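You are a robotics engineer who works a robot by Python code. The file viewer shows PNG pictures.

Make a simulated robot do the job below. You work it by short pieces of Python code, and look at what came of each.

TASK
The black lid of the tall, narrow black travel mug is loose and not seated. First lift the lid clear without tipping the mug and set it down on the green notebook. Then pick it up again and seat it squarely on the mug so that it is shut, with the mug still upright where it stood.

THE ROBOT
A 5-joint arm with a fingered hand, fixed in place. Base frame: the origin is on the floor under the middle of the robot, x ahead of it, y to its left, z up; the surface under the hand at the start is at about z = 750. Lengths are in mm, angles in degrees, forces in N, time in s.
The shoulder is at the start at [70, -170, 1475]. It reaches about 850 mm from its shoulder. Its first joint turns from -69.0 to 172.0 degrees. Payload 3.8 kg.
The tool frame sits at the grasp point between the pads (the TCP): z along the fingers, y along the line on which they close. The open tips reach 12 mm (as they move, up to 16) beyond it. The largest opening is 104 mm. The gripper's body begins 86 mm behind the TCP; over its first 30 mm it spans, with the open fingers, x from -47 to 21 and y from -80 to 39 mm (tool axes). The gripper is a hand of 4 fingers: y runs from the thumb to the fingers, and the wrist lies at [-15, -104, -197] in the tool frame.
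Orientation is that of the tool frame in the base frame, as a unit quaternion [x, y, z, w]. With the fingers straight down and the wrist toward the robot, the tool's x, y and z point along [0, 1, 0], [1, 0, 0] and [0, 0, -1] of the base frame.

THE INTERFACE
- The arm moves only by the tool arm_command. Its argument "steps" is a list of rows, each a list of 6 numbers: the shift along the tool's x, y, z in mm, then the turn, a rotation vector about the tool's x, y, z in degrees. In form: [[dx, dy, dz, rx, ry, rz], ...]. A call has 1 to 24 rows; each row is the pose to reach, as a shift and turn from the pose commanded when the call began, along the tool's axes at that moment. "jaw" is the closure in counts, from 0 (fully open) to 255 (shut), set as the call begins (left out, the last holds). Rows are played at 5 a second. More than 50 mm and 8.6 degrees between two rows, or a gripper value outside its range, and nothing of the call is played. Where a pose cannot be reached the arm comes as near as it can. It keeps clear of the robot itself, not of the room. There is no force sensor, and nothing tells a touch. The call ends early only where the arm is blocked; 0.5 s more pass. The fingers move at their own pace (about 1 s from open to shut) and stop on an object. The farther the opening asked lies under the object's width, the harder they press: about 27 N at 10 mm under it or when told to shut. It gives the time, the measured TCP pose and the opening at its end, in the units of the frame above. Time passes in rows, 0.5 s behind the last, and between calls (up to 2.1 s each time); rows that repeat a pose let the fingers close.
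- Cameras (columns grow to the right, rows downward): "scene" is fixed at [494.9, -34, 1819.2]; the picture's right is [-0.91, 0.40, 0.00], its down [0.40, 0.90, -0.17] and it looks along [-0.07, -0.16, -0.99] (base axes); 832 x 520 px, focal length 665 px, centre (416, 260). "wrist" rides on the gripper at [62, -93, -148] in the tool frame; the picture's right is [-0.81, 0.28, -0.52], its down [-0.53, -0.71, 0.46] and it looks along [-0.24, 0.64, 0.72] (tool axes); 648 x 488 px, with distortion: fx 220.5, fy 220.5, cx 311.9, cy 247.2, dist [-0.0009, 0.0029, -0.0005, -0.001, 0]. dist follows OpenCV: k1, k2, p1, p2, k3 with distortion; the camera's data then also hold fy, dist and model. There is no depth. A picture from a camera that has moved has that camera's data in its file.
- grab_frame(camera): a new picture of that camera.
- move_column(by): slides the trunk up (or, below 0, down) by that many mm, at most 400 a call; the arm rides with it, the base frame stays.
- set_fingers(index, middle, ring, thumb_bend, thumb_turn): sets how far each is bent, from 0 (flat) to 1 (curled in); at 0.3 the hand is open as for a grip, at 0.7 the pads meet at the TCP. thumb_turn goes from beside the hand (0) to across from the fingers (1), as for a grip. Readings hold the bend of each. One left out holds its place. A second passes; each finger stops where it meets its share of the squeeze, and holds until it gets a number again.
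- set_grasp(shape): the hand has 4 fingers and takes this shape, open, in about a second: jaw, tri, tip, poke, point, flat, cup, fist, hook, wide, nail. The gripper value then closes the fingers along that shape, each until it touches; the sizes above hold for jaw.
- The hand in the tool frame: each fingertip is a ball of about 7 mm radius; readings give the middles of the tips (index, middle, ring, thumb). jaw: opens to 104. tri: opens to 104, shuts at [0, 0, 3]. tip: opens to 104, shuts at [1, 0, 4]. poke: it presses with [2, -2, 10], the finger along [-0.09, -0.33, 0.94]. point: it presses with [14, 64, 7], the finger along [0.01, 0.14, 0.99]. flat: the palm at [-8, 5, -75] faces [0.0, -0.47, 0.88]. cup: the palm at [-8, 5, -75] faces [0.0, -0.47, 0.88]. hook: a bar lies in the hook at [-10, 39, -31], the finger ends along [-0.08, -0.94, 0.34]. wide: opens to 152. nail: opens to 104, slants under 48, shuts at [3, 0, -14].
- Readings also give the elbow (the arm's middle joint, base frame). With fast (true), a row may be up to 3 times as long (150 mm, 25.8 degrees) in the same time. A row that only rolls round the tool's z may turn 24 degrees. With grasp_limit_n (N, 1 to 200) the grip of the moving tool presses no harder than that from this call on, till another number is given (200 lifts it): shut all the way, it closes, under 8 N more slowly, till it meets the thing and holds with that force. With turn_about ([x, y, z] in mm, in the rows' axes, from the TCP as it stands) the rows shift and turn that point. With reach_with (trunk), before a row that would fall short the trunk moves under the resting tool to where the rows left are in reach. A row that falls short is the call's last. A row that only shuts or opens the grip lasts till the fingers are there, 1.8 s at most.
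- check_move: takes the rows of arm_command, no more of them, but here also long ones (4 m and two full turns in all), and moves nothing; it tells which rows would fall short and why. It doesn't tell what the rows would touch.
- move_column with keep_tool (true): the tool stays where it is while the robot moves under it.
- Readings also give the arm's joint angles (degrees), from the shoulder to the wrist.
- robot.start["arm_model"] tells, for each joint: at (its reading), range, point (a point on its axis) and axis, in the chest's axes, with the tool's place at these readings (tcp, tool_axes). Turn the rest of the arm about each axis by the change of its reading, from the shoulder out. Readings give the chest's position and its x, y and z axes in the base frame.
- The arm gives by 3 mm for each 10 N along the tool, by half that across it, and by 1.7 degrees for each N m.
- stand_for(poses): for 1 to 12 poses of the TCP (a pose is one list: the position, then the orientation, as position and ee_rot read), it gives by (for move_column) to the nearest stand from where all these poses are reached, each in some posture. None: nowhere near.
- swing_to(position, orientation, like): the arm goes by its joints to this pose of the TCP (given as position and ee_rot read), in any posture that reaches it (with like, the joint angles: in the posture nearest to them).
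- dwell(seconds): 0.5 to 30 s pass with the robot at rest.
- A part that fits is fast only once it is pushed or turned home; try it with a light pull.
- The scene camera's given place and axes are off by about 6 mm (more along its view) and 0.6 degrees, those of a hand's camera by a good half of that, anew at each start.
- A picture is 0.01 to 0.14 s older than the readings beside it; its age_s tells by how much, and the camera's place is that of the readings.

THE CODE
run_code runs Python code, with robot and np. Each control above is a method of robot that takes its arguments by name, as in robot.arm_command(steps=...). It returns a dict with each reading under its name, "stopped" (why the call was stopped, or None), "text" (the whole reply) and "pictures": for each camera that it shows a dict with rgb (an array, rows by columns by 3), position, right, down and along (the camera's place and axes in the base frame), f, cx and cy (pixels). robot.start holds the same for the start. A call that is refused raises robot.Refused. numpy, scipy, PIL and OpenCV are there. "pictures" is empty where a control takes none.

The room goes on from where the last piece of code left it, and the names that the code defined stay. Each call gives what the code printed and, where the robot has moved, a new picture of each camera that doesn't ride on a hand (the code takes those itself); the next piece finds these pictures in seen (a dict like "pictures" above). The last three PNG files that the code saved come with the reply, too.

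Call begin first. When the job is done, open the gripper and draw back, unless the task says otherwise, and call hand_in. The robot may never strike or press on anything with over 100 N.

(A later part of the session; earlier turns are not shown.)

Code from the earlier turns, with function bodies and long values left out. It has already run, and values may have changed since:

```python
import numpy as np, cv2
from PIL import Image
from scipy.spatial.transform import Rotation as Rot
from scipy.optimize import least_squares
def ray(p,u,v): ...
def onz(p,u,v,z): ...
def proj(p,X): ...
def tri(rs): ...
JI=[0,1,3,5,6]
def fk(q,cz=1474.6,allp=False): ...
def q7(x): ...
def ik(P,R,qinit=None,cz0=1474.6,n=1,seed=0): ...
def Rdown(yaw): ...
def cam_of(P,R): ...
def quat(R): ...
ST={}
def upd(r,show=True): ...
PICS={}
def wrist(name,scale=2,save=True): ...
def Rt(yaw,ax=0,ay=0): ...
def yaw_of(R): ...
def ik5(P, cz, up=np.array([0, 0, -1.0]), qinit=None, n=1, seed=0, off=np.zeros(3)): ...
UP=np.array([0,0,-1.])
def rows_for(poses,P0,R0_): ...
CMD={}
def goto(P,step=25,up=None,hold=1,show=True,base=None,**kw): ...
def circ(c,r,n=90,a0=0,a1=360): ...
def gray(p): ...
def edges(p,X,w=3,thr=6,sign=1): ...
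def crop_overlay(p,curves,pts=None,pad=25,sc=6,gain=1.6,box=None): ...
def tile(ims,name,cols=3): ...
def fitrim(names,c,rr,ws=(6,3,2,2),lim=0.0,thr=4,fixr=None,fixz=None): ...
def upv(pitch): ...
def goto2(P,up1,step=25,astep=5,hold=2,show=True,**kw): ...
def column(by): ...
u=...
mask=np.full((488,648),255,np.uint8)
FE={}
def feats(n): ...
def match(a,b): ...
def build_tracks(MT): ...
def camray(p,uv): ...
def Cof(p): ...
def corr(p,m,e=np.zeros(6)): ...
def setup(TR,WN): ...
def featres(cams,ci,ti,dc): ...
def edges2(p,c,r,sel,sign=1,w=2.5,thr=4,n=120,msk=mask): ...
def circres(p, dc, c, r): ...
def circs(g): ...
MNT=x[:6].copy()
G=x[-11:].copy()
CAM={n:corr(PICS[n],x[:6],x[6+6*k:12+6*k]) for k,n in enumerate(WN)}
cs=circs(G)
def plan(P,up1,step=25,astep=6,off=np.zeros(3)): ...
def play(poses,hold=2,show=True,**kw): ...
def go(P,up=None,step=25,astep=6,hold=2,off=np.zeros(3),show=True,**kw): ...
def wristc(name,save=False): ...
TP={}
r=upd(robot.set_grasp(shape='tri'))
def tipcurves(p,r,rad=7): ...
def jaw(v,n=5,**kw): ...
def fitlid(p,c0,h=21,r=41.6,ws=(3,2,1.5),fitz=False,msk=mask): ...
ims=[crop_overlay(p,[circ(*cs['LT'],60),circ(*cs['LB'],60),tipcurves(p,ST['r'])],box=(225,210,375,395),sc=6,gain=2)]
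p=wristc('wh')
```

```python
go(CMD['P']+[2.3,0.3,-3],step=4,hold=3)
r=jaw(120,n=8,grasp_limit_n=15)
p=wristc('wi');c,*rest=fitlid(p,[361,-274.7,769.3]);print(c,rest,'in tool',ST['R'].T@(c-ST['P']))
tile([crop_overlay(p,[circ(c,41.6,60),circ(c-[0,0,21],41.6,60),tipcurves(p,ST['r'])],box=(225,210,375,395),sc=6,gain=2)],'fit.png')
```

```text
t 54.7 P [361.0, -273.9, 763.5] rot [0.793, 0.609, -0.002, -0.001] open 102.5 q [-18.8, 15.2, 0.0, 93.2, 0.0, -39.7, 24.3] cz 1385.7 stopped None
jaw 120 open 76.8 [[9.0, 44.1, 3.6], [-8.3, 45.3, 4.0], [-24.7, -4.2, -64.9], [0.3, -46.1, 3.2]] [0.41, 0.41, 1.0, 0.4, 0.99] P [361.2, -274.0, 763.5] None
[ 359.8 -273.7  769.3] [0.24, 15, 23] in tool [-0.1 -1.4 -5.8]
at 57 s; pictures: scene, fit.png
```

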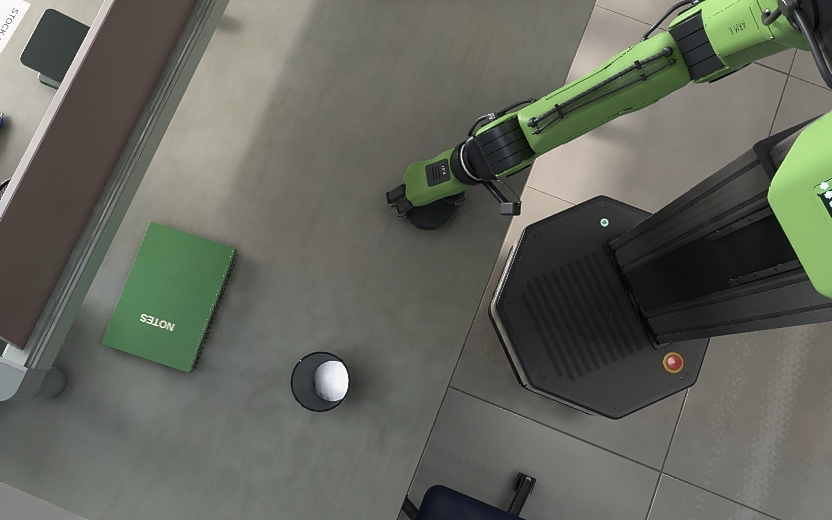

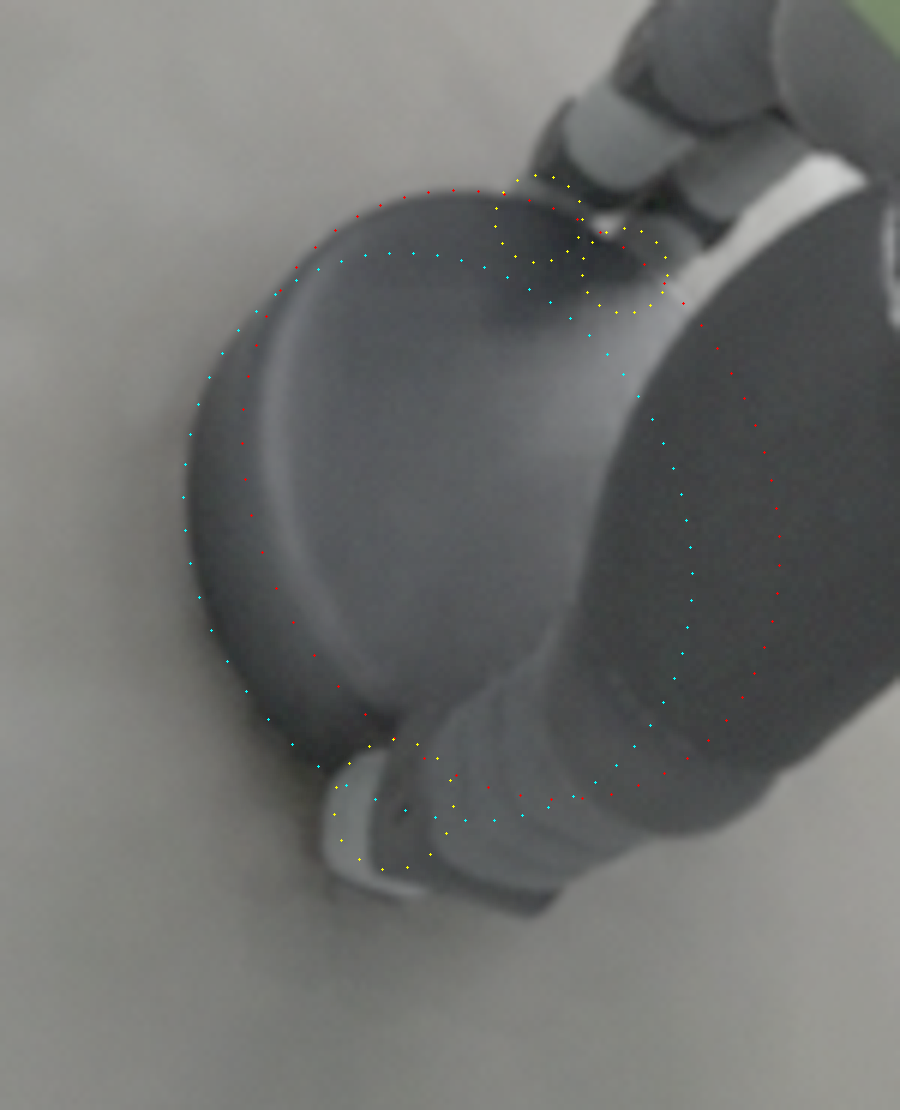

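```python
ZPICK=ST['P'][2]
def inhand(name,c_tool,fitz=False,**kw):
    p=wristc(name);c,*rest=fitlid(p,ST['P']+ST['R']@c_tool,fitz=fitz,**kw);ct=ST['R'].T@(c-ST['P'])
    print(name,'lid top centre',c,rest,'in tool',ct,'open',ST['r']['opening'],ST['r']['fingertips']);return p,c,ct
go(CMD['P']+[0,0,20],step=5)
p,c,ct=inhand('wj',np.array([-0.1,-1.4,-5.8]))
go(CMD['P']+[0,0,60],step=15)
p,c,ct=inhand('wk',np.array([-0.1,-1.4,-5.8]))
tile([crop_overlay(CAM['wi'],[],box=(225,210,375,395),sc=6,gain=2),crop_overlay(p,[circ(c,41.6,60),circ(c-[0,0,21],41.6,60)],box=(225,210,375,395),sc=6,gain=2)],'fit.png')
```

```text
t 58.4 P [362.0, -274.6, 785.3] rot [0.796, 0.606, -0.003, 0.0] open 76.8 q [-19.9, 16.2, 0.0, 98.2, 0.0, -43.6, 25.6] cz 1385.7 stopped None
wj lid top centre [ 361.  -275.8  791.1] [0.14, 15, 29] in tool [-1.4 -0.7 -5.8] open 76.8 [[9.0, 44.1, 3.6], [-8.3, 45.3, 4.0], [-24.7, -4.2, -64.9], [0.3, -46.1, 3.2]]
t 59.8 P [361.5, -274.5, 844.3] rot [0.808, 0.59, -0.002, -0.001] open 75.3 q [-22.2, 19.4, 0.0, 111.6, 0.0, -55.5, 30.6] cz 1385.7 stopped None
wk lid top centre [ 360.1 -275.6  850.1] [0.11, 14, 28] in tool [-1.5 -1.  -5.8] open 75.3 [[7.4, 43.8, 3.2], [-8.3, 45.3, 4.0], [-25.3, -4.0, -65.8], [1.1, -47.1, 2.4]]
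at 60 s; pictures: scene, fit.png
```

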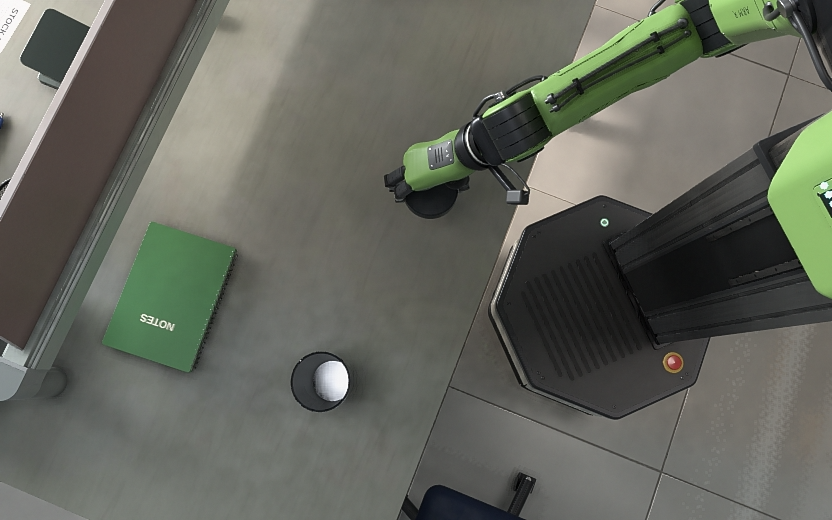

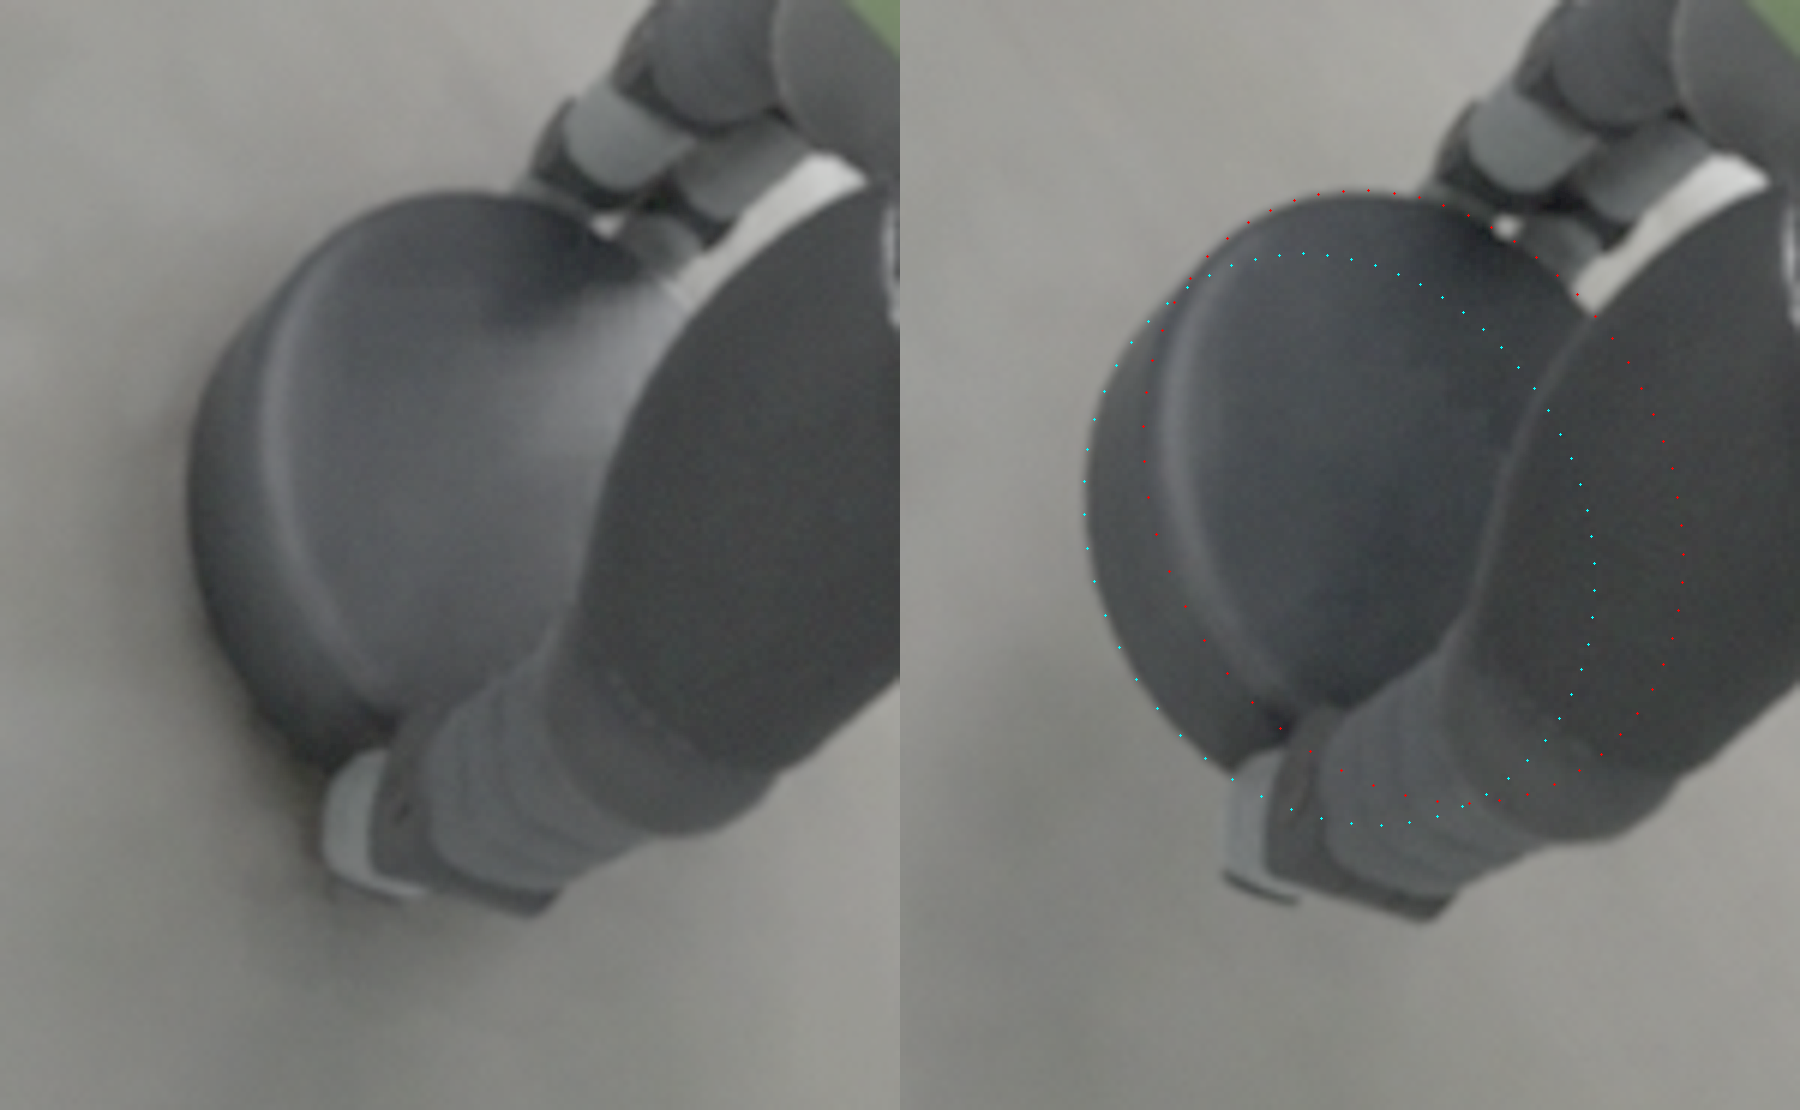

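```python
go([480,-220,1000],step=20)
go([560,-185,1100],upv(70),step=20,astep=5)
p,c,ct=None,None,None
q,e=ik5(np.array([540,-180,1290.]),ST['cz'],up=upv(145),qinit=ST['q']);print(q,e)
go([540,-180,1290],upv(145),step=20,astep=5,hold=3)
S1=robot.grab_frame(camera='scene')['pictures']['scene'];PICS['s1']=S1;TP['s1']=(ST['P'].copy(),ST['R'].copy())
u=proj(S1,ST['P'])[0].astype(int);print(u,ST['r']['fingertips'])
tile([crop_overlay(S1,[],box=(u[0]-90,u[1]-80,u[0]+90,u[1]+80),sc=7,gain=2.2)],'zoom.png')
```

```text
t 63.3 P [479.5, -218.8, 998.4] rot [0.79, 0.613, -0.001, -0.002] open 77.1 q [5.0, 9.9, 0.0, 121.1, 0.0, -90.6, 16.8] cz 1385.7 stopped None
t 67.5 P [559.4, -185.0, 1099.5] rot [0.56, 0.6, 0.417, 0.391] open 75.5 q [-7.5, 9.3, 0.0, 107.9, 0.0, 6.7, 9.5] cz 1385.7 stopped None
[ 21.8   1.1   0.   71.6   0.   88.3 -31. ] 5.5260602760412884e-06
Traceback (most recent call last):
  File "code27", line 6, in <module>
    go([540,-180,1290],upv(145),step=20,astep=5,hold=3)
    ~~^^^^^^^^^^^^^^^^^^^^^^^^^^^^^^^^^^^^^^^^^^^^^^^^^
  File "code22", line 30, in go
    return play(plan(P,UP if up is None else up,step,astep,off),hold,show,**kw)
                ~~~~^^^^^^^^^^^^^^^^^^^^^^^^^^^^^^^^^^^^^^^^^^^
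  File "code22", line 15, in plan
    q2,ps=pose(s_+ds,q)
          ~~~~^^^^^^^^^
  File "code22", line 7, in pose
    q,e=ik5(A0+(P-A0)*s_,ST['cz'],up=u,qinit=q,off=off);assert e<0.5,(s_,e,q)
                                                               ^^^^^
AssertionError: (0.970703125, np.float64(0.5335121566002522), array([ 37.3,   0. ,   0. ,  44.5,   0. ,  97.9, 172. ]))
at 68 s; pictures: scene
```

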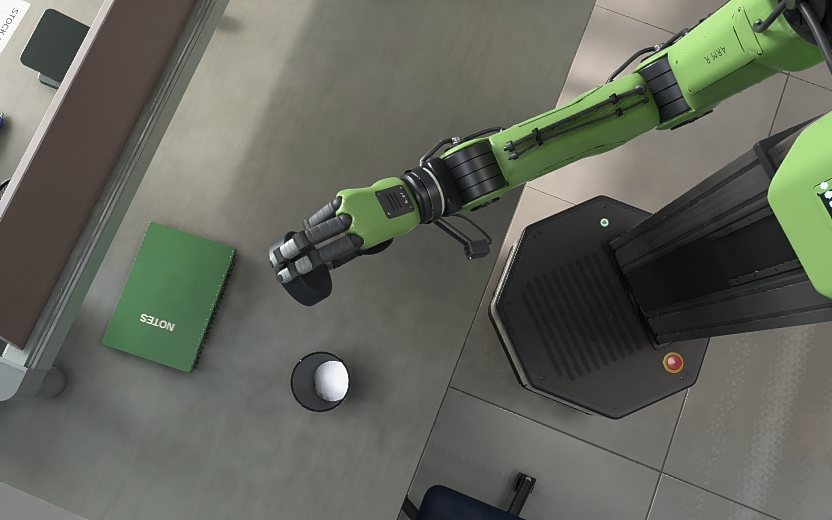

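```python
def goq(qt,dq=4,hold=2,**kw):
    qt=np.array(qt,float);qa=ST['q'].copy()
    n=int(np.ceil(max(abs(qt-qa).max(),abs((qt-qa)[[0,3,5]].sum()))/dq))
    return play([fk(qa+(qt-qa)*k/n,ST['cz']) for k in range(1,n+1)],hold,**kw)
QBACK=ST['q'].copy()
qt=[15,3,0,82,0,80,10];print(fk(np.array(qt,float),ST['cz']))
goq(qt,dq=4.5,hold=3)
S1=robot.grab_frame(camera='scene')['pictures']['scene'];PICS['s1']=S1;TP['s1']=(ST['P'].copy(),ST['R'].copy())
u=proj(S1,ST['P'])[0].astype(int);print(u,ST['r']['fingertips'])
tile([crop_overlay(S1,[],box=(u[0]-90,u[1]-80,u[0]+90,u[1]+80),sc=7,gain=2.2)],'zoom.png')
```

```text
(array([ 515.9, -159.7, 1288.2]), array([[-0.2, -0.8,  0.6],
       [ 1. , -0.1,  0.1],
       [-0. ,  0.6,  0.8]]))
t 71.6 P [517.1, -160.2, 1285.9] rot [0.211, 0.276, 0.71, 0.613] open 76.2 q [15.4, 2.9, 0.0, 81.1, 0.0, 80.4, 9.9] cz 1385.7 stopped None
[328 242] [[9.3, 44.3, 4.9], [-8.9, 44.2, 4.1], [-25.3, -4.0, -65.8], [0.0, -46.5, 2.8]]
at 72 s; pictures: scene, zoom.png
```

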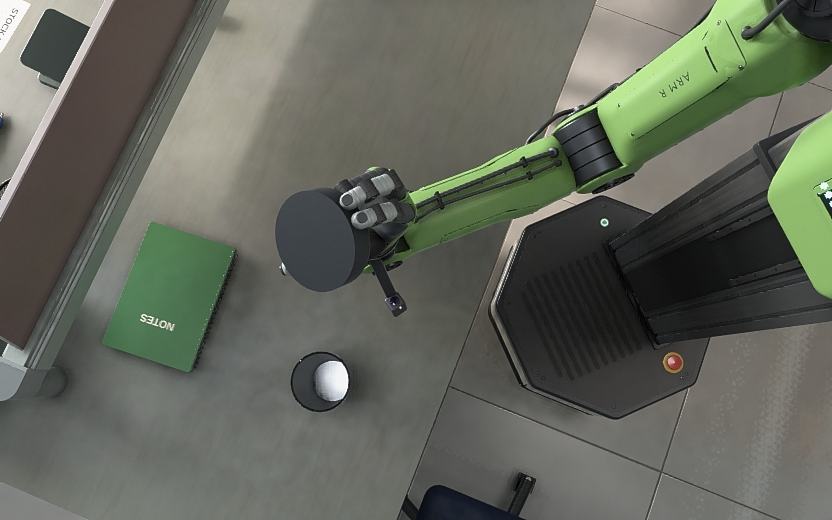

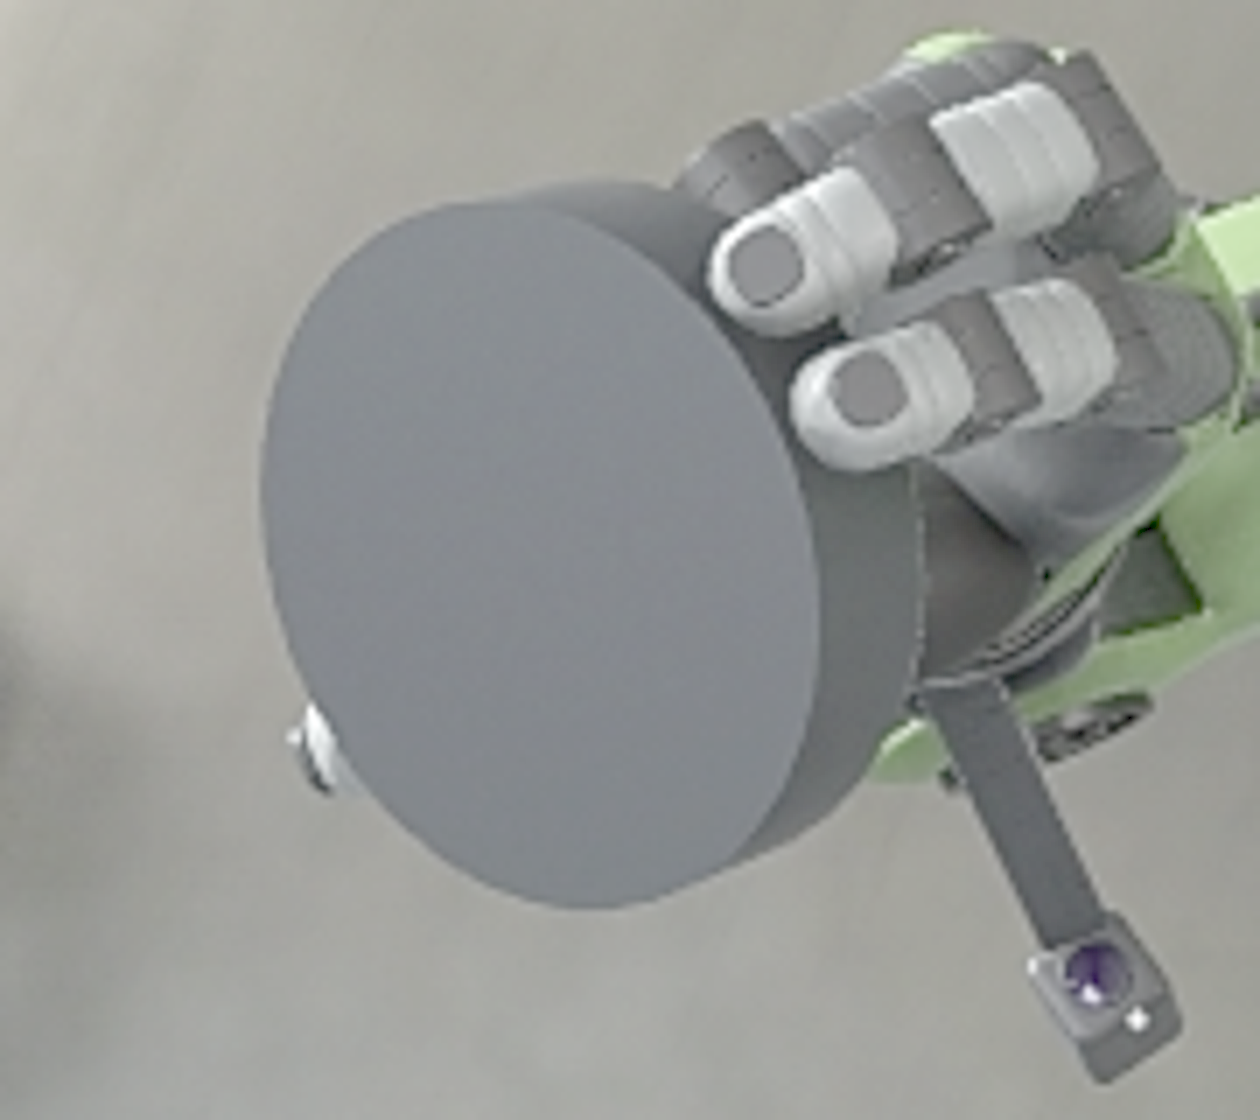

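```python
goq(QBACK,dq=4.5)
go([660,-280,1120],step=20,astep=5,hold=3)
p,c,ct=inhand('wl',np.array([-1.5,-1,-5.8]))
# notebook top corners from calibrated views
cor={'A':[('w6',(232.5,90.5)),('w7',(232,29.5)),('w9',(193.5,55.5)),('w2',(290.5,260.5)),('w0',(257,202.5)),('wc',(221.5,319.5))],
     'B':[('w6',(291,161.5)),('w7',(298,111)),('w9',(277.5,147)),('w0',(283.5,260)),('w8',(261,56)),('w1',(67,207))],
     'C':[('w6',(326,150.5)),('w7',(336,108.5)),('w9',(319,134)),('w0',(318.5,251)),('w8',(305,61.5)),('w1',(149,191))],
     'D':[('w6',(275,91.5)),('w9',(252,60.5)),('w0',(294.5,200)),('w1',(80,108.5))]}
NB={}
for k,v in cor.items():
    NB[k],e=tri([ray(CAM[n],*uv) for n,uv in v]);print(k,NB[k],e)
Image.fromarray(p['rgb']).resize((1296,976),Image.LANCZOS).save('wl.png')
```

```text
t 75.5 P [559.1, -185.2, 1100.1] rot [0.561, 0.601, 0.415, 0.39] open 75.1 q [-7.6, 9.1, 0.0, 108.1, 0.0, 6.2, 9.2] cz 1385.7 stopped None
t 80.0 P [659.8, -279.8, 1116.9] rot [0.825, 0.565, -0.002, -0.001] open 75.0 q [43.0, 12.7, 0.0, 85.1, 0.0, -93.1, 15.5] cz 1385.7 stopped None
wl lid top centre [ 658.  -281.7 1122.7] [0.13, 14, 29] in tool [-2.4 -1.  -5.8] open 75.0 [[9.3, 44.3, 4.9], [-9.4, 45.3, 4.1], [-25.3, -4.0, -65.8], [-0.4, -46.2, 3.6]]
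A [ 815.1 -176.6  760.1] [1.4, 0.7, 1.0, 1.1, 0.9, 0.5]
B [ 683.2 -331.6  756.3] [0.9, 0.3, 0.9, 2.1, 0.7, 2.6]
C [ 787.5 -425.6  761.2] [2.3, 0.4, 1.0, 1.6, 0.8, 1.6]
D [ 934.5 -270.9  755.9] [3.2, 1.7, 3.1, 1.6]
at 80 s; pictures: scene, wl.png
```

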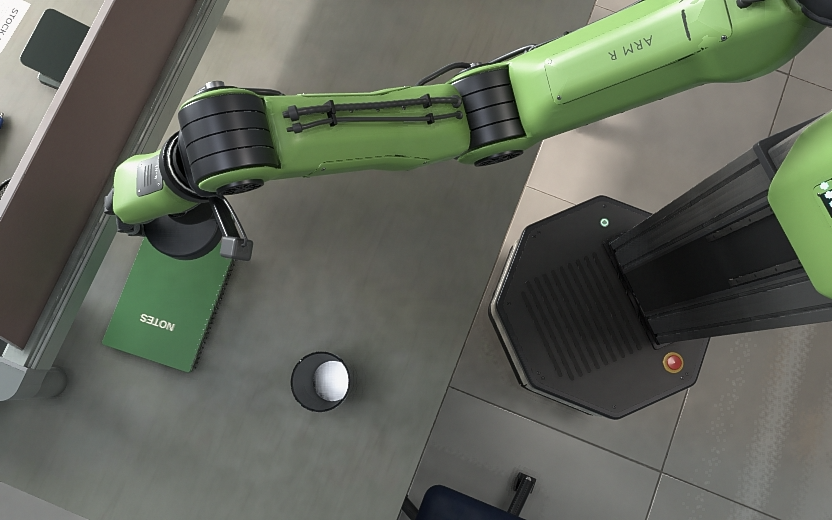

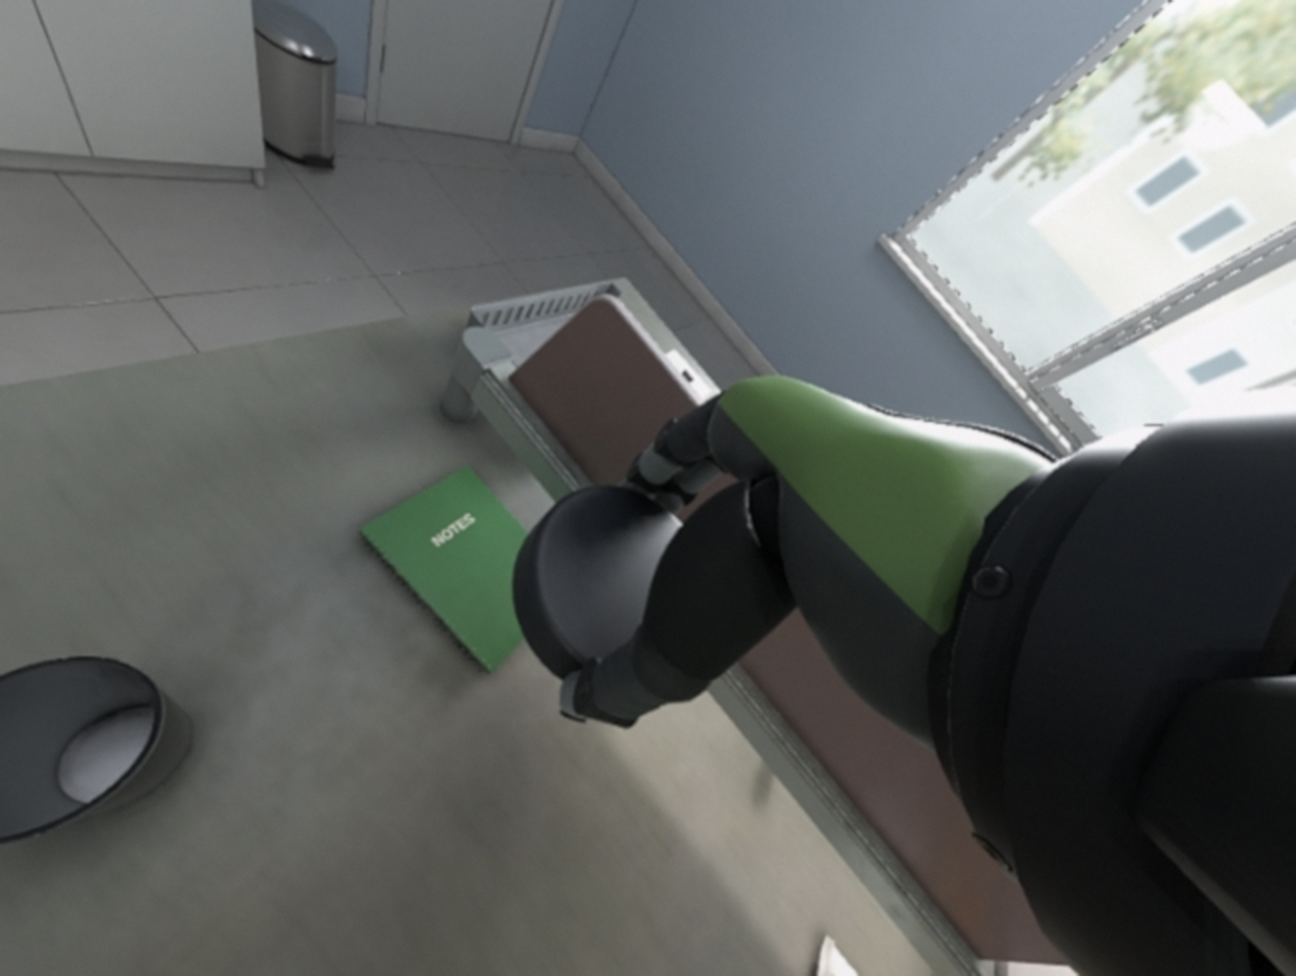

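```python
for cz in (1110,1090,1060):
    for P in ([768,-322,773],[768,-322,820],[660,-280,cz-269]):
        q,e=ik5(np.array(P,float),cz,qinit=[60,13,40,-60,10,0,0][:1]+[13,0,40,0,-60,10]);print(cz,P,q[JI],round(e,2),fk(q,cz,True)[2][2],round(yaw_of(fk(q,cz)[1]),1))
column(-150)
Image.fromarray(robot.grab_frame(camera='scene')['pictures']['scene']['rgb']).save('sc.png')
```

```text
1110 [768, -322, 773] [ 67.7  12.6  19.5 -50.9   7.9] 0.0 [ 388.5 -243.7 1011.5] -18.0
1110 [768, -322, 820] [ 66.1  12.9  32.2 -62.1   8.6] 0.0 [ 385.3 -245.6 1003.2] -18.8
1110 [660, -280, 841] [ 42.5  12.7  85.5 -92.8  15.7] 0.0 [ 316.4 -244.6  886.1] -21.3
1090 [768, -322, 773] [ 66.1  12.7  26.8 -56.7   8.5] 0.0 [ 385.5 -244.5  982.9] -18.5
1090 [768, -322, 820] [ 66.8  13.   34.7 -65.4   8.5] 0.0 [ 386.4 -246.3  987.1] -18.8
1090 [660, -280, 821] [ 42.5  12.7  85.5 -92.8  15.7] 0.0 [ 316.4 -244.6  866.1] -21.3
1060 [768, -322, 773] [ 66.2  12.9  32.6 -62.7   8.6] 0.0 [ 385.4 -245.7  953.6] -18.8
1060 [768, -322, 820] [ 68.6  13.2  37.2 -69.5   8. ] 0.0 [ 389.2 -247.2  966.8] -18.7
1060 [660, -280, 791] [ 42.5  12.7  85.5 -92.8  15.7] 0.0 [ 316.4 -244.6  836.1] -21.3
t 82.4 P [659.6, -281.7, 968.6] rot [0.825, 0.565, -0.001, -0.001] open 75.8 q [43.0, 12.8, 0.0, 85.2, 0.0, -93.2, 15.5] cz 1236.0 stopped None
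at 82 s; pictures: scene, sc.png
```

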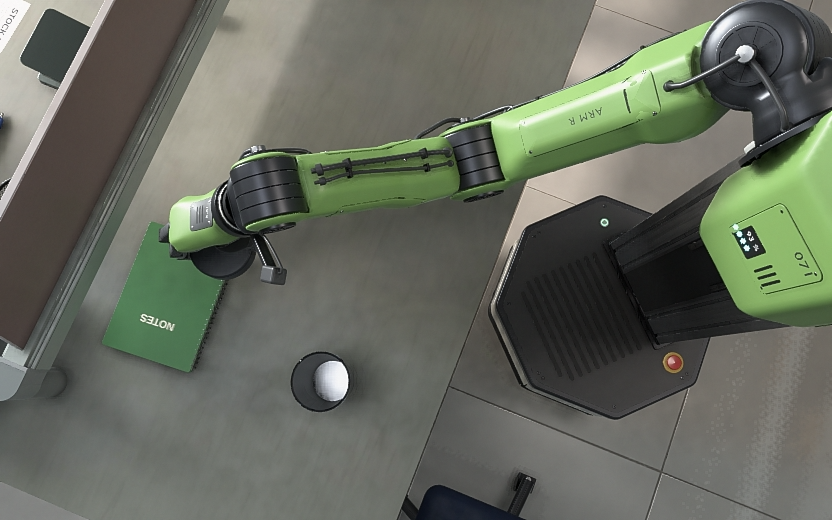

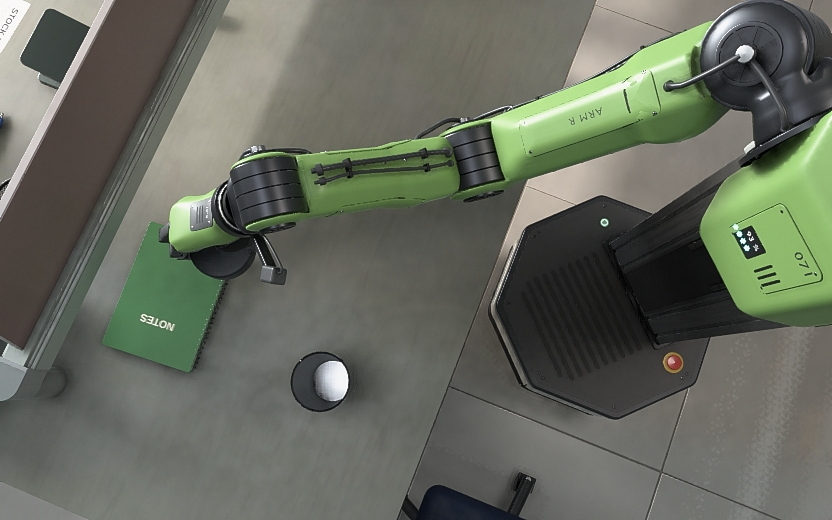

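```python
go([720,-300,990],step=20)
column(-150)
go([768,-322,815],step=15,hold=3)
p,c,ct=inhand('wm',np.array([-2.4,-1,-5.8]))
nbc=np.array([NB[k] for k in 'ABCD']);nbc[:,2]=759
outl=np.vstack([np.linspace(nbc[i],nbc[(i+1)%4],25) for i in range(4)])
tile([crop_overlay(p,[outl,circ([c[0],c[1],759],41.6,50)],box=(120,130,420,420),sc=4,gain=1.5)],'fit.png')
```

```text
t 83.7 P [721.0, -298.3, 990.1] rot [0.821, 0.571, 0.0, -0.005] open 74.9 q [55.7, 12.6, 0.0, 63.5, 0.0, -83.8, 12.4] cz 1236.0 stopped None
t 86.0 P [720.1, -298.6, 840.5] rot [0.822, 0.57, 0.002, -0.004] open 74.9 q [55.6, 12.6, 0.0, 63.6, 0.0, -83.7, 12.4] cz 1085.9 stopped None
t 87.7 P [768.6, -322.3, 813.3] rot [0.812, 0.584, 0.0, 0.0] open 74.9 q [67.4, 13.0, 0.0, 33.0, 0.0, -64.2, 8.3] cz 1085.8 stopped None
wm lid top centre [ 767.2 -321.5  819.1] [0.11, 15, 29] in tool [ 0.3 -1.6 -5.8] open 74.9 [[9.3, 44.3, 4.9], [-9.1, 44.7, 3.9], [-25.3, -4.0, -65.8], [-0.4, -46.2, 3.6]]
at 88 s; pictures: scene, fit.png
```

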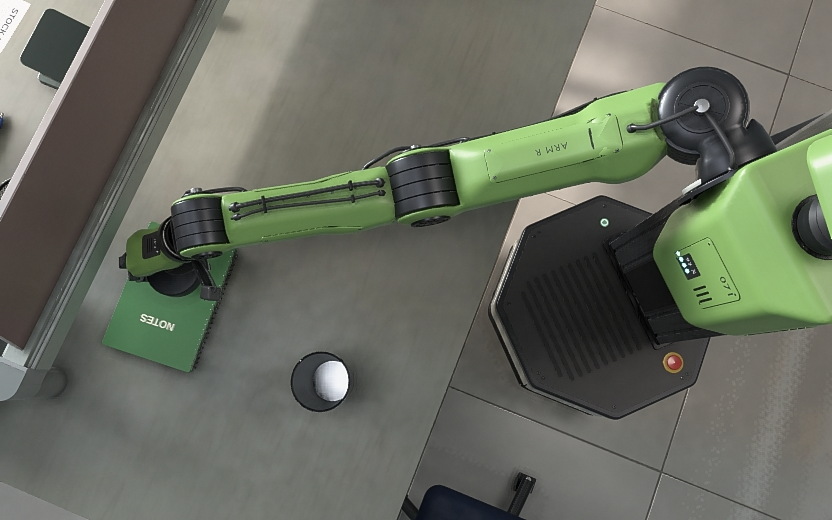

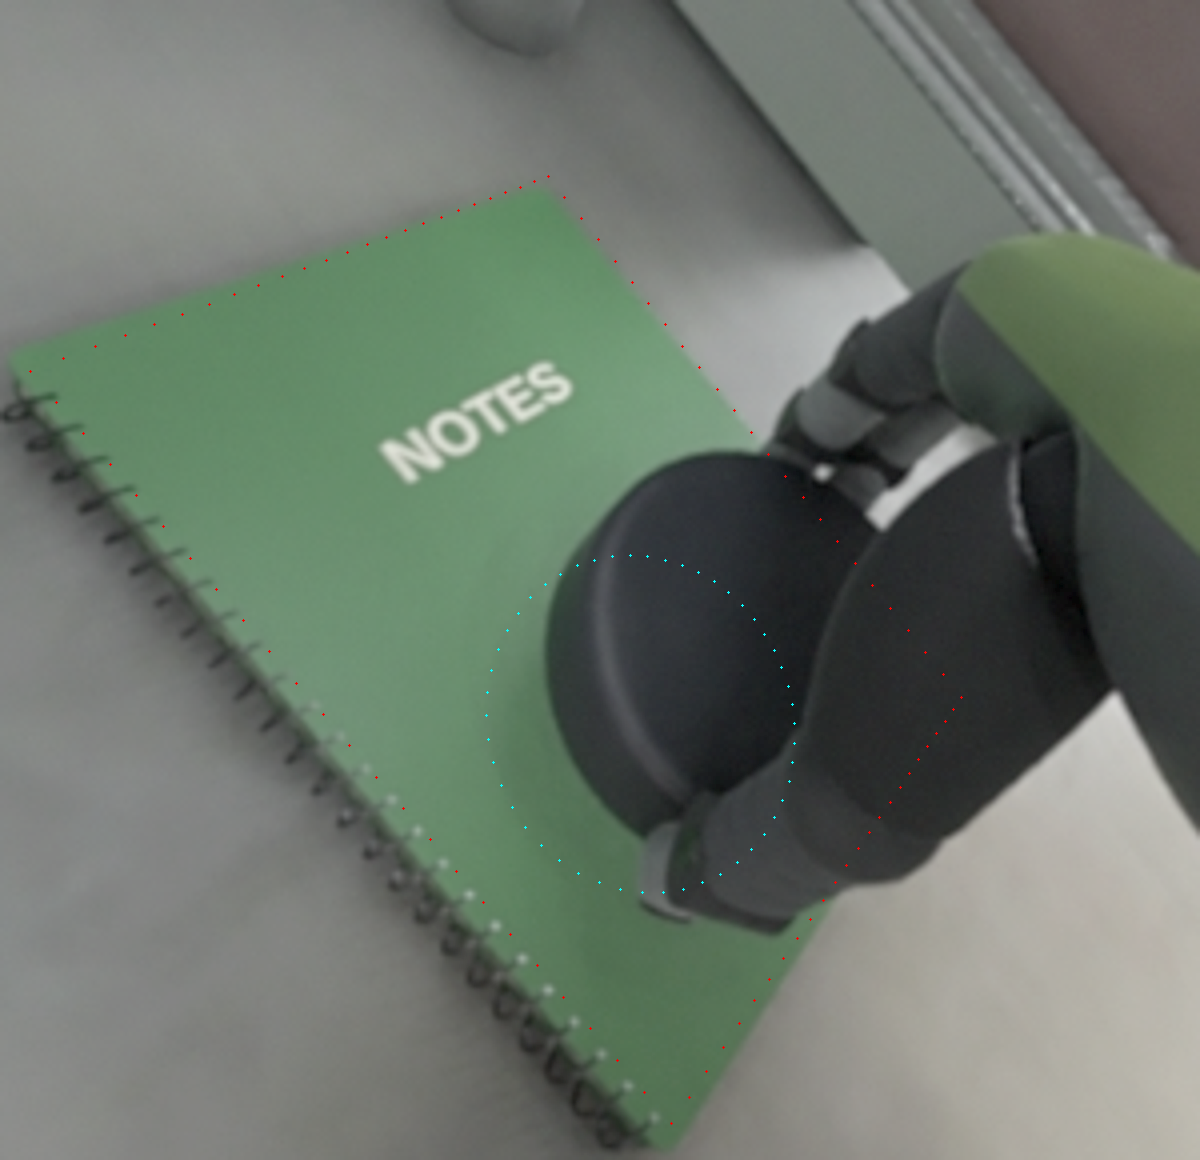

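```python
ims=[]
for n in ['wm','wl','wc','wd','wb','w9']:
    for k in 'AB':
        u=proj(CAM[n],NB[k])[0].round().astype(int)
        ims.append(crop_overlay(CAM[n],[NB[k][None]],box=(u[0]-14,u[1]-14,u[0]+14,u[1]+14),sc=10,gain=1.6));print(n,k,u-14)
tile(ims,'zoom.png',cols=4)
# lettering by SIFT
for n in ['wm','wl']: feats(n)
for a,b in [('wm','wl'),('wm','w6'),('wm','w9'),('wl','w2'),('wl','w0'),('wm','w1')]:
    for i,j in match(a,b):
        X,e=tri([ray(CAM[a],*FE[a][0][i]),ray(CAM[b],*FE[b][0][j])])
        if 700<X[0]<930 and -420<X[1]<-180: print(a,b,X,e)
```

```text
wm A [113 208]
wm B [272 396]
wl A [167 250]
wl B [231 319]
wc A [208 305]
wc B [311 406]
wd A [192 342]
wd B [304 472]
wb A [194 286]
wb B [264 358]
w9 A [179  41]
w9 B [263 133]
wm wl [ 851.7 -286.5  761.2] [1.2, 1.2]
wm wl [ 850.5 -286.3  763.5] [0.9, 0.9]
wl w2 [ 828.4 -249.6  761.1] [0.3, 0.3]
wl w0 [ 814.1 -253.3  769.3] [0.5, 0.5]
wl w0 [ 826.5 -275.1  762. ] [0.6, 0.6]
wl w0 [ 839.3 -287.1  764.3] [0.5, 0.5]
at 88 s; pictures: zoom.png
```

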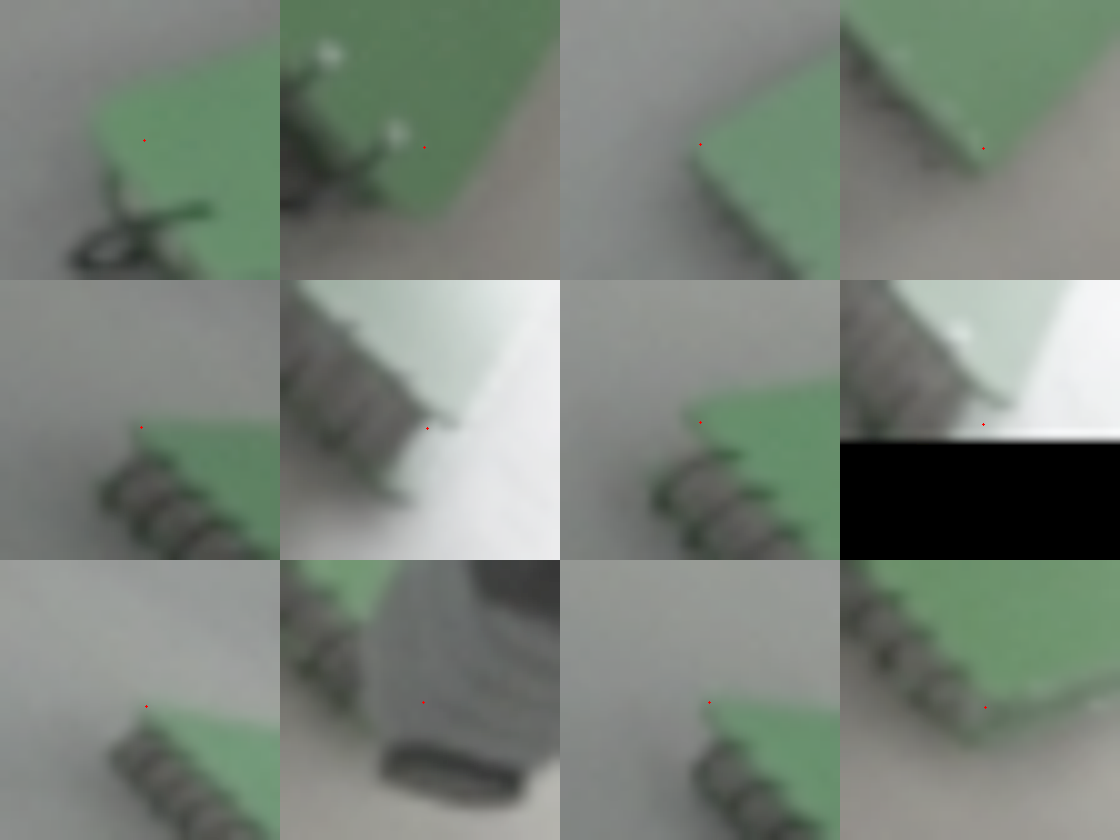

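```python
def px(o,x,y): return (o[0]+(x%280)/10-.5,o[1]+(y%280)/10-.5)
A=[('wm',px((113,208),90,108)),('wl',px((167,250),688,148)),('wc',px((208,305),128,416)),('wd',px((192,342),680,405)),('wb',px((194,286),140,703)),('w9',px((179,41),700,697))]
B=[('wm',px((272,396),432,226)),('wl',px((231,319),985,184)),('wc',px((311,406),461,425)),('wd',px((304,472),1013,408))]
for v in (A,B): print(tri([ray(CAM[n],*uv) for n,uv in v]))
Bx=tri([ray(CAM[n],*uv) for n,uv in B])[0]
for dz in (8,10,12,14): print(dz,proj(CAM['wc'],Bx-[0,0,dz])-proj(CAM['wc'],Bx))
print(np.array(px((311,406),414,505))-px((311,406),461,425))
```

```text
(array([ 815.1, -174.1,  760.6]), [1.8, 1.4, 0.3, 1.4, 1.3, 1.2])
(array([ 677.3, -330.3,  762. ]), [1.3, 2.4, 0.5, 1.6])
8 [[-3.5  6.4]]
10 [[-4.4  8. ]]
12 [[-5.3  9.6]]
14 [[-6.2 11.2]]
[-4.7  8. ]
at 88 s; pictures: none, as the robot has not moved
```

```python
go([768,-322,784],step=8,hold=3)
for z in (779,776,774):
    go([768,-322,z],step=2,hold=2)
    p,c,ct=inhand('wn%d'%z,np.array([0.3,-1.6,-5.8]))
tile([crop_overlay(CAM['wn%d'%z],[],box=(225,210,375,395),sc=4,gain=1.8) for z in (779,776,774)],'fit.png')
```

```text
t 89.3 P [769.6, -321.3, 783.0] rot [0.811, 0.585, 0.001, -0.001] open 75.0 q [66.6, 12.7, 0.0, 28.7, 0.0, -59.1, 8.5] cz 1085.8 stopped None
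t 90.4 P [768.8, -321.2, 778.7] rot [0.811, 0.585, 0.001, -0.001] open 74.9 q [66.8, 12.7, 0.0, 27.4, 0.0, -58.0, 8.5] cz 1085.8 stopped None
wn779 lid top centre [ 766.9 -322.   784.5] [0.12, 15, 29] in tool [-1.3 -1.6 -5.8] open 74.9 [[9.3, 44.3, 4.9], [-9.1, 44.7, 3.9], [-25.3, -4.0, -65.8], [-0.4, -46.2, 3.6]]
t 91.4 P [768.5, -322.1, 776.7] rot [0.811, 0.585, 0.002, 0.0] open 74.8 q [66.6, 12.7, 0.0, 27.3, 0.0, -57.7, 8.5] cz 1085.8 stopped None
wn776 lid top centre [ 766.9 -321.5  782.5] [0.19, 15, 29] in tool [ 0.  -1.7 -5.8] open 74.8 [[9.3, 44.3, 4.9], [-9.1, 44.7, 3.9], [-25.3, -4.0, -65.8], [-0.4, -46.2, 3.6]]
t 92.3 P [768.5, -322.1, 776.5] rot [0.812, 0.584, 0.003, 0.0] open 74.8 q [66.7, 12.7, 0.0, 27.0, 0.0, -57.3, 8.5] cz 1085.2 stopped None
wn774 lid top centre [ 767.  -321.6  782.3] [0.22, 15, 29] in tool [ 0.  -1.5 -5.8] open 74.8 [[9.3, 44.3, 4.9], [-9.1, 44.7, 3.9], [-25.3, -4.0, -65.8], [-0.4, -46.2, 3.6]]
at 92 s; pictures: scene, fit.png
```

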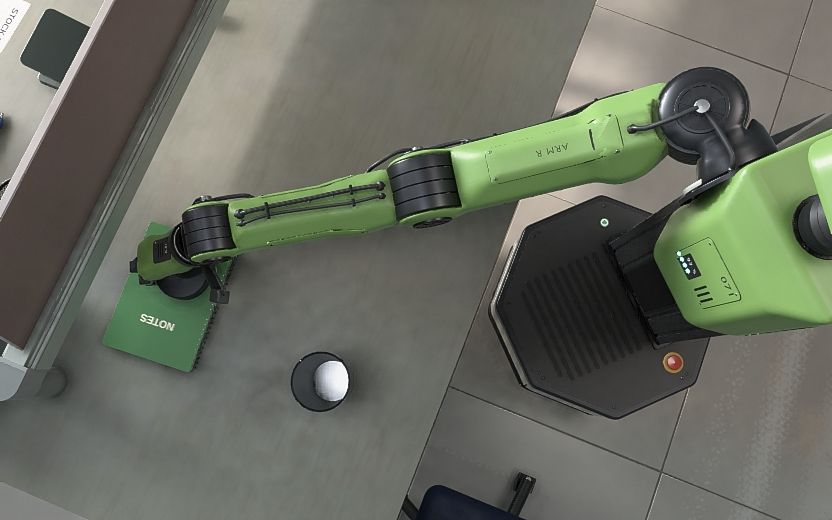

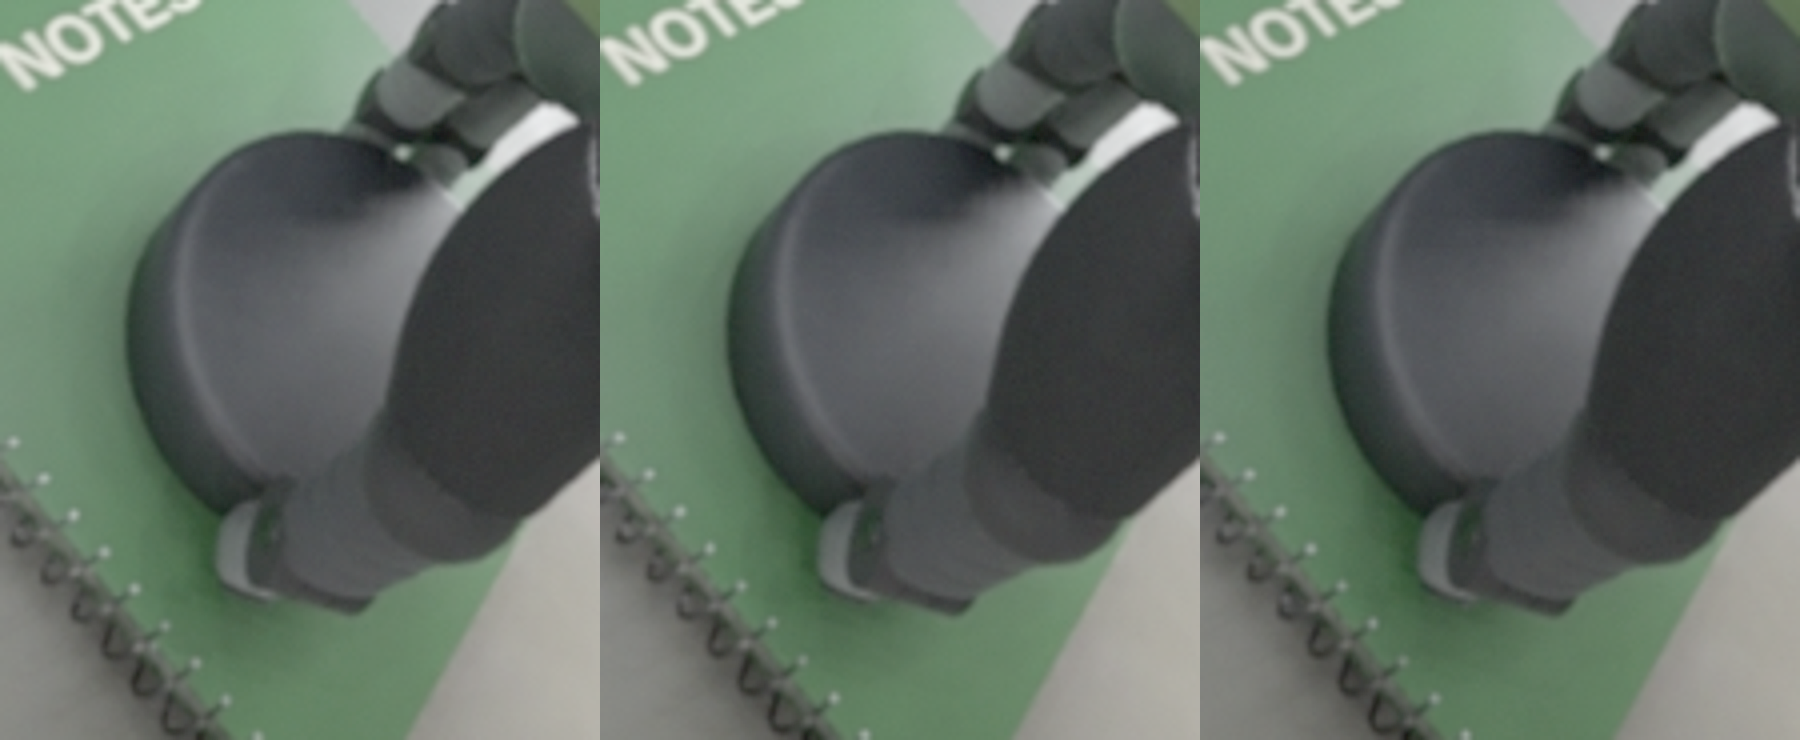

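```python
go([768,-322,772.5],step=2,hold=3)
p,c,ct=inhand('wo',np.array([0,-1.6,-5.8]))
def shift(a,b,box):
    x0,y0,x1,y1=box
    A=gray(PICS[a])[y0:y1,x0:x1].astype(np.float32);B=gray(PICS[b])[y0:y1,x0:x1].astype(np.float32)
    M=np.eye(2,3,dtype=np.float32);_,M=cv2.findTransformECC(A,B,M,cv2.MOTION_TRANSLATION,(3,100,1e-6),None,3);return M[:,2].astype(float).round(2).tolist()
for a,b in [('wn779','wn776'),('wn776','wn774'),('wn774','wo')]: print(a,b,shift(a,b,(205,185,275,240)),shift(a,b,(200,320,262,385)))
```

```text
t 93.2 P [768.7, -322.2, 776.3] rot [0.81, 0.586, 0.001, 0.002] open 74.7 q [66.8, 12.7, 0.0, 26.7, 0.0, -57.0, 8.2] cz 1085.2 stopped None
wo lid top centre [ 766.4 -323.3  782.1] [0.13, 15, 29] in tool [-1.7 -1.8 -5.8] open 74.7 [[9.3, 44.3, 4.9], [-8.9, 44.4, 4.1], [-25.3, -4.0, -65.8], [-0.4, -46.2, 3.6]]
wn779 wn776 [1.17, -1.27] [1.47, -0.86]
wn776 wn774 [-0.05, -0.05] [0.07, 0.11]
wn774 wo [0.32, -0.1] [-0.3, -0.09]
at 93 s; pictures: scene
```

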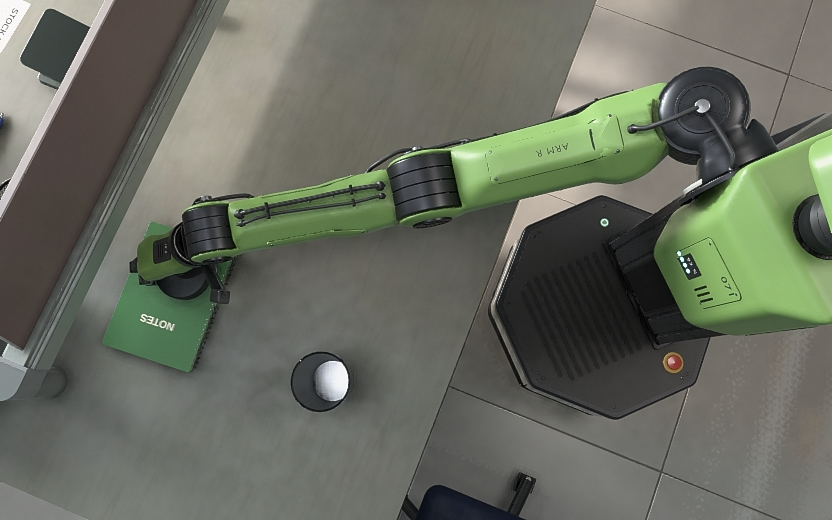

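```python
go([768,-322,775.5],step=3,hold=1)
jaw(0,n=6)
p=wristc('wp');print(fitlid(p,[767,-322,782]),fitlid(p,[767,-322,782],fitz=True))
go([768,-322,812],step=8)
p=wristc('wq');print(fitlid(p,[767,-322,782]),fitlid(p,[767,-322,782],fitz=True))
go([690,-345,850],step=15,hold=3)
upd(robot.dwell(seconds=2))
p=wristc('wr',True);print(fitlid(p,[767,-322,782]),fitlid(p,[767,-322,782],fitz=True))
```

```text
t 94.1 P [768.2, -322.1, 776.5] rot [0.81, 0.586, 0.0, 0.002] open 75.6 q [66.1, 12.7, 0.0, 28.3, 0.0, -57.9, 8.3] cz 1085.2 stopped None
jaw 0 open 103.6 [[9.1, 57.7, 3.0], [-9.3, 59.3, 3.6], [-24.8, -7.0, -56.2], [-0.3, -59.4, 2.3]] [0.3, 0.3, 0.95, 0.3, 0.97] P [767.9, -321.3, 774.7] None
(array([ 766.1, -321.3,  782. ]), 0.14, 14, 28) (array([ 765.8, -321.2,  782.7]), 0.08, 14, 27)
t 97.9 P [770.4, -321.9, 812.2] rot [0.811, 0.585, 0.0, 0.002] open 103.6 q [67.4, 13.0, 0.0, 32.5, 0.0, -63.5, 7.9] cz 1085.4 stopped None
(array([ 767.2, -321. ,  782. ]), 0.37, 29, 30) (array([ 767.1, -321. ,  782.1]), 0.38, 29, 30)
t 100.1 P [691.2, -347.3, 847.4] rot [0.859, 0.511, 0.0, 0.0] open 103.5 q [52.4, 17.7, 0.0, 70.7, 0.0, -88.8, 17.7] cz 1085.4 stopped None
t 102.1 P [691.3, -347.5, 847.6] rot [0.859, 0.511, 0.0, 0.001] open 103.5 q [52.4, 17.7, 0.0, 70.7, 0.0, -88.7, 17.7] cz 1085.4 stopped None
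(array([ 766.2, -320.9,  782. ]), 0.49, 64, 43) (array([ 766.8, -321.1,  780.9]), 0.45, 64, 43)
at 102 s; pictures: scene, wr.png
```

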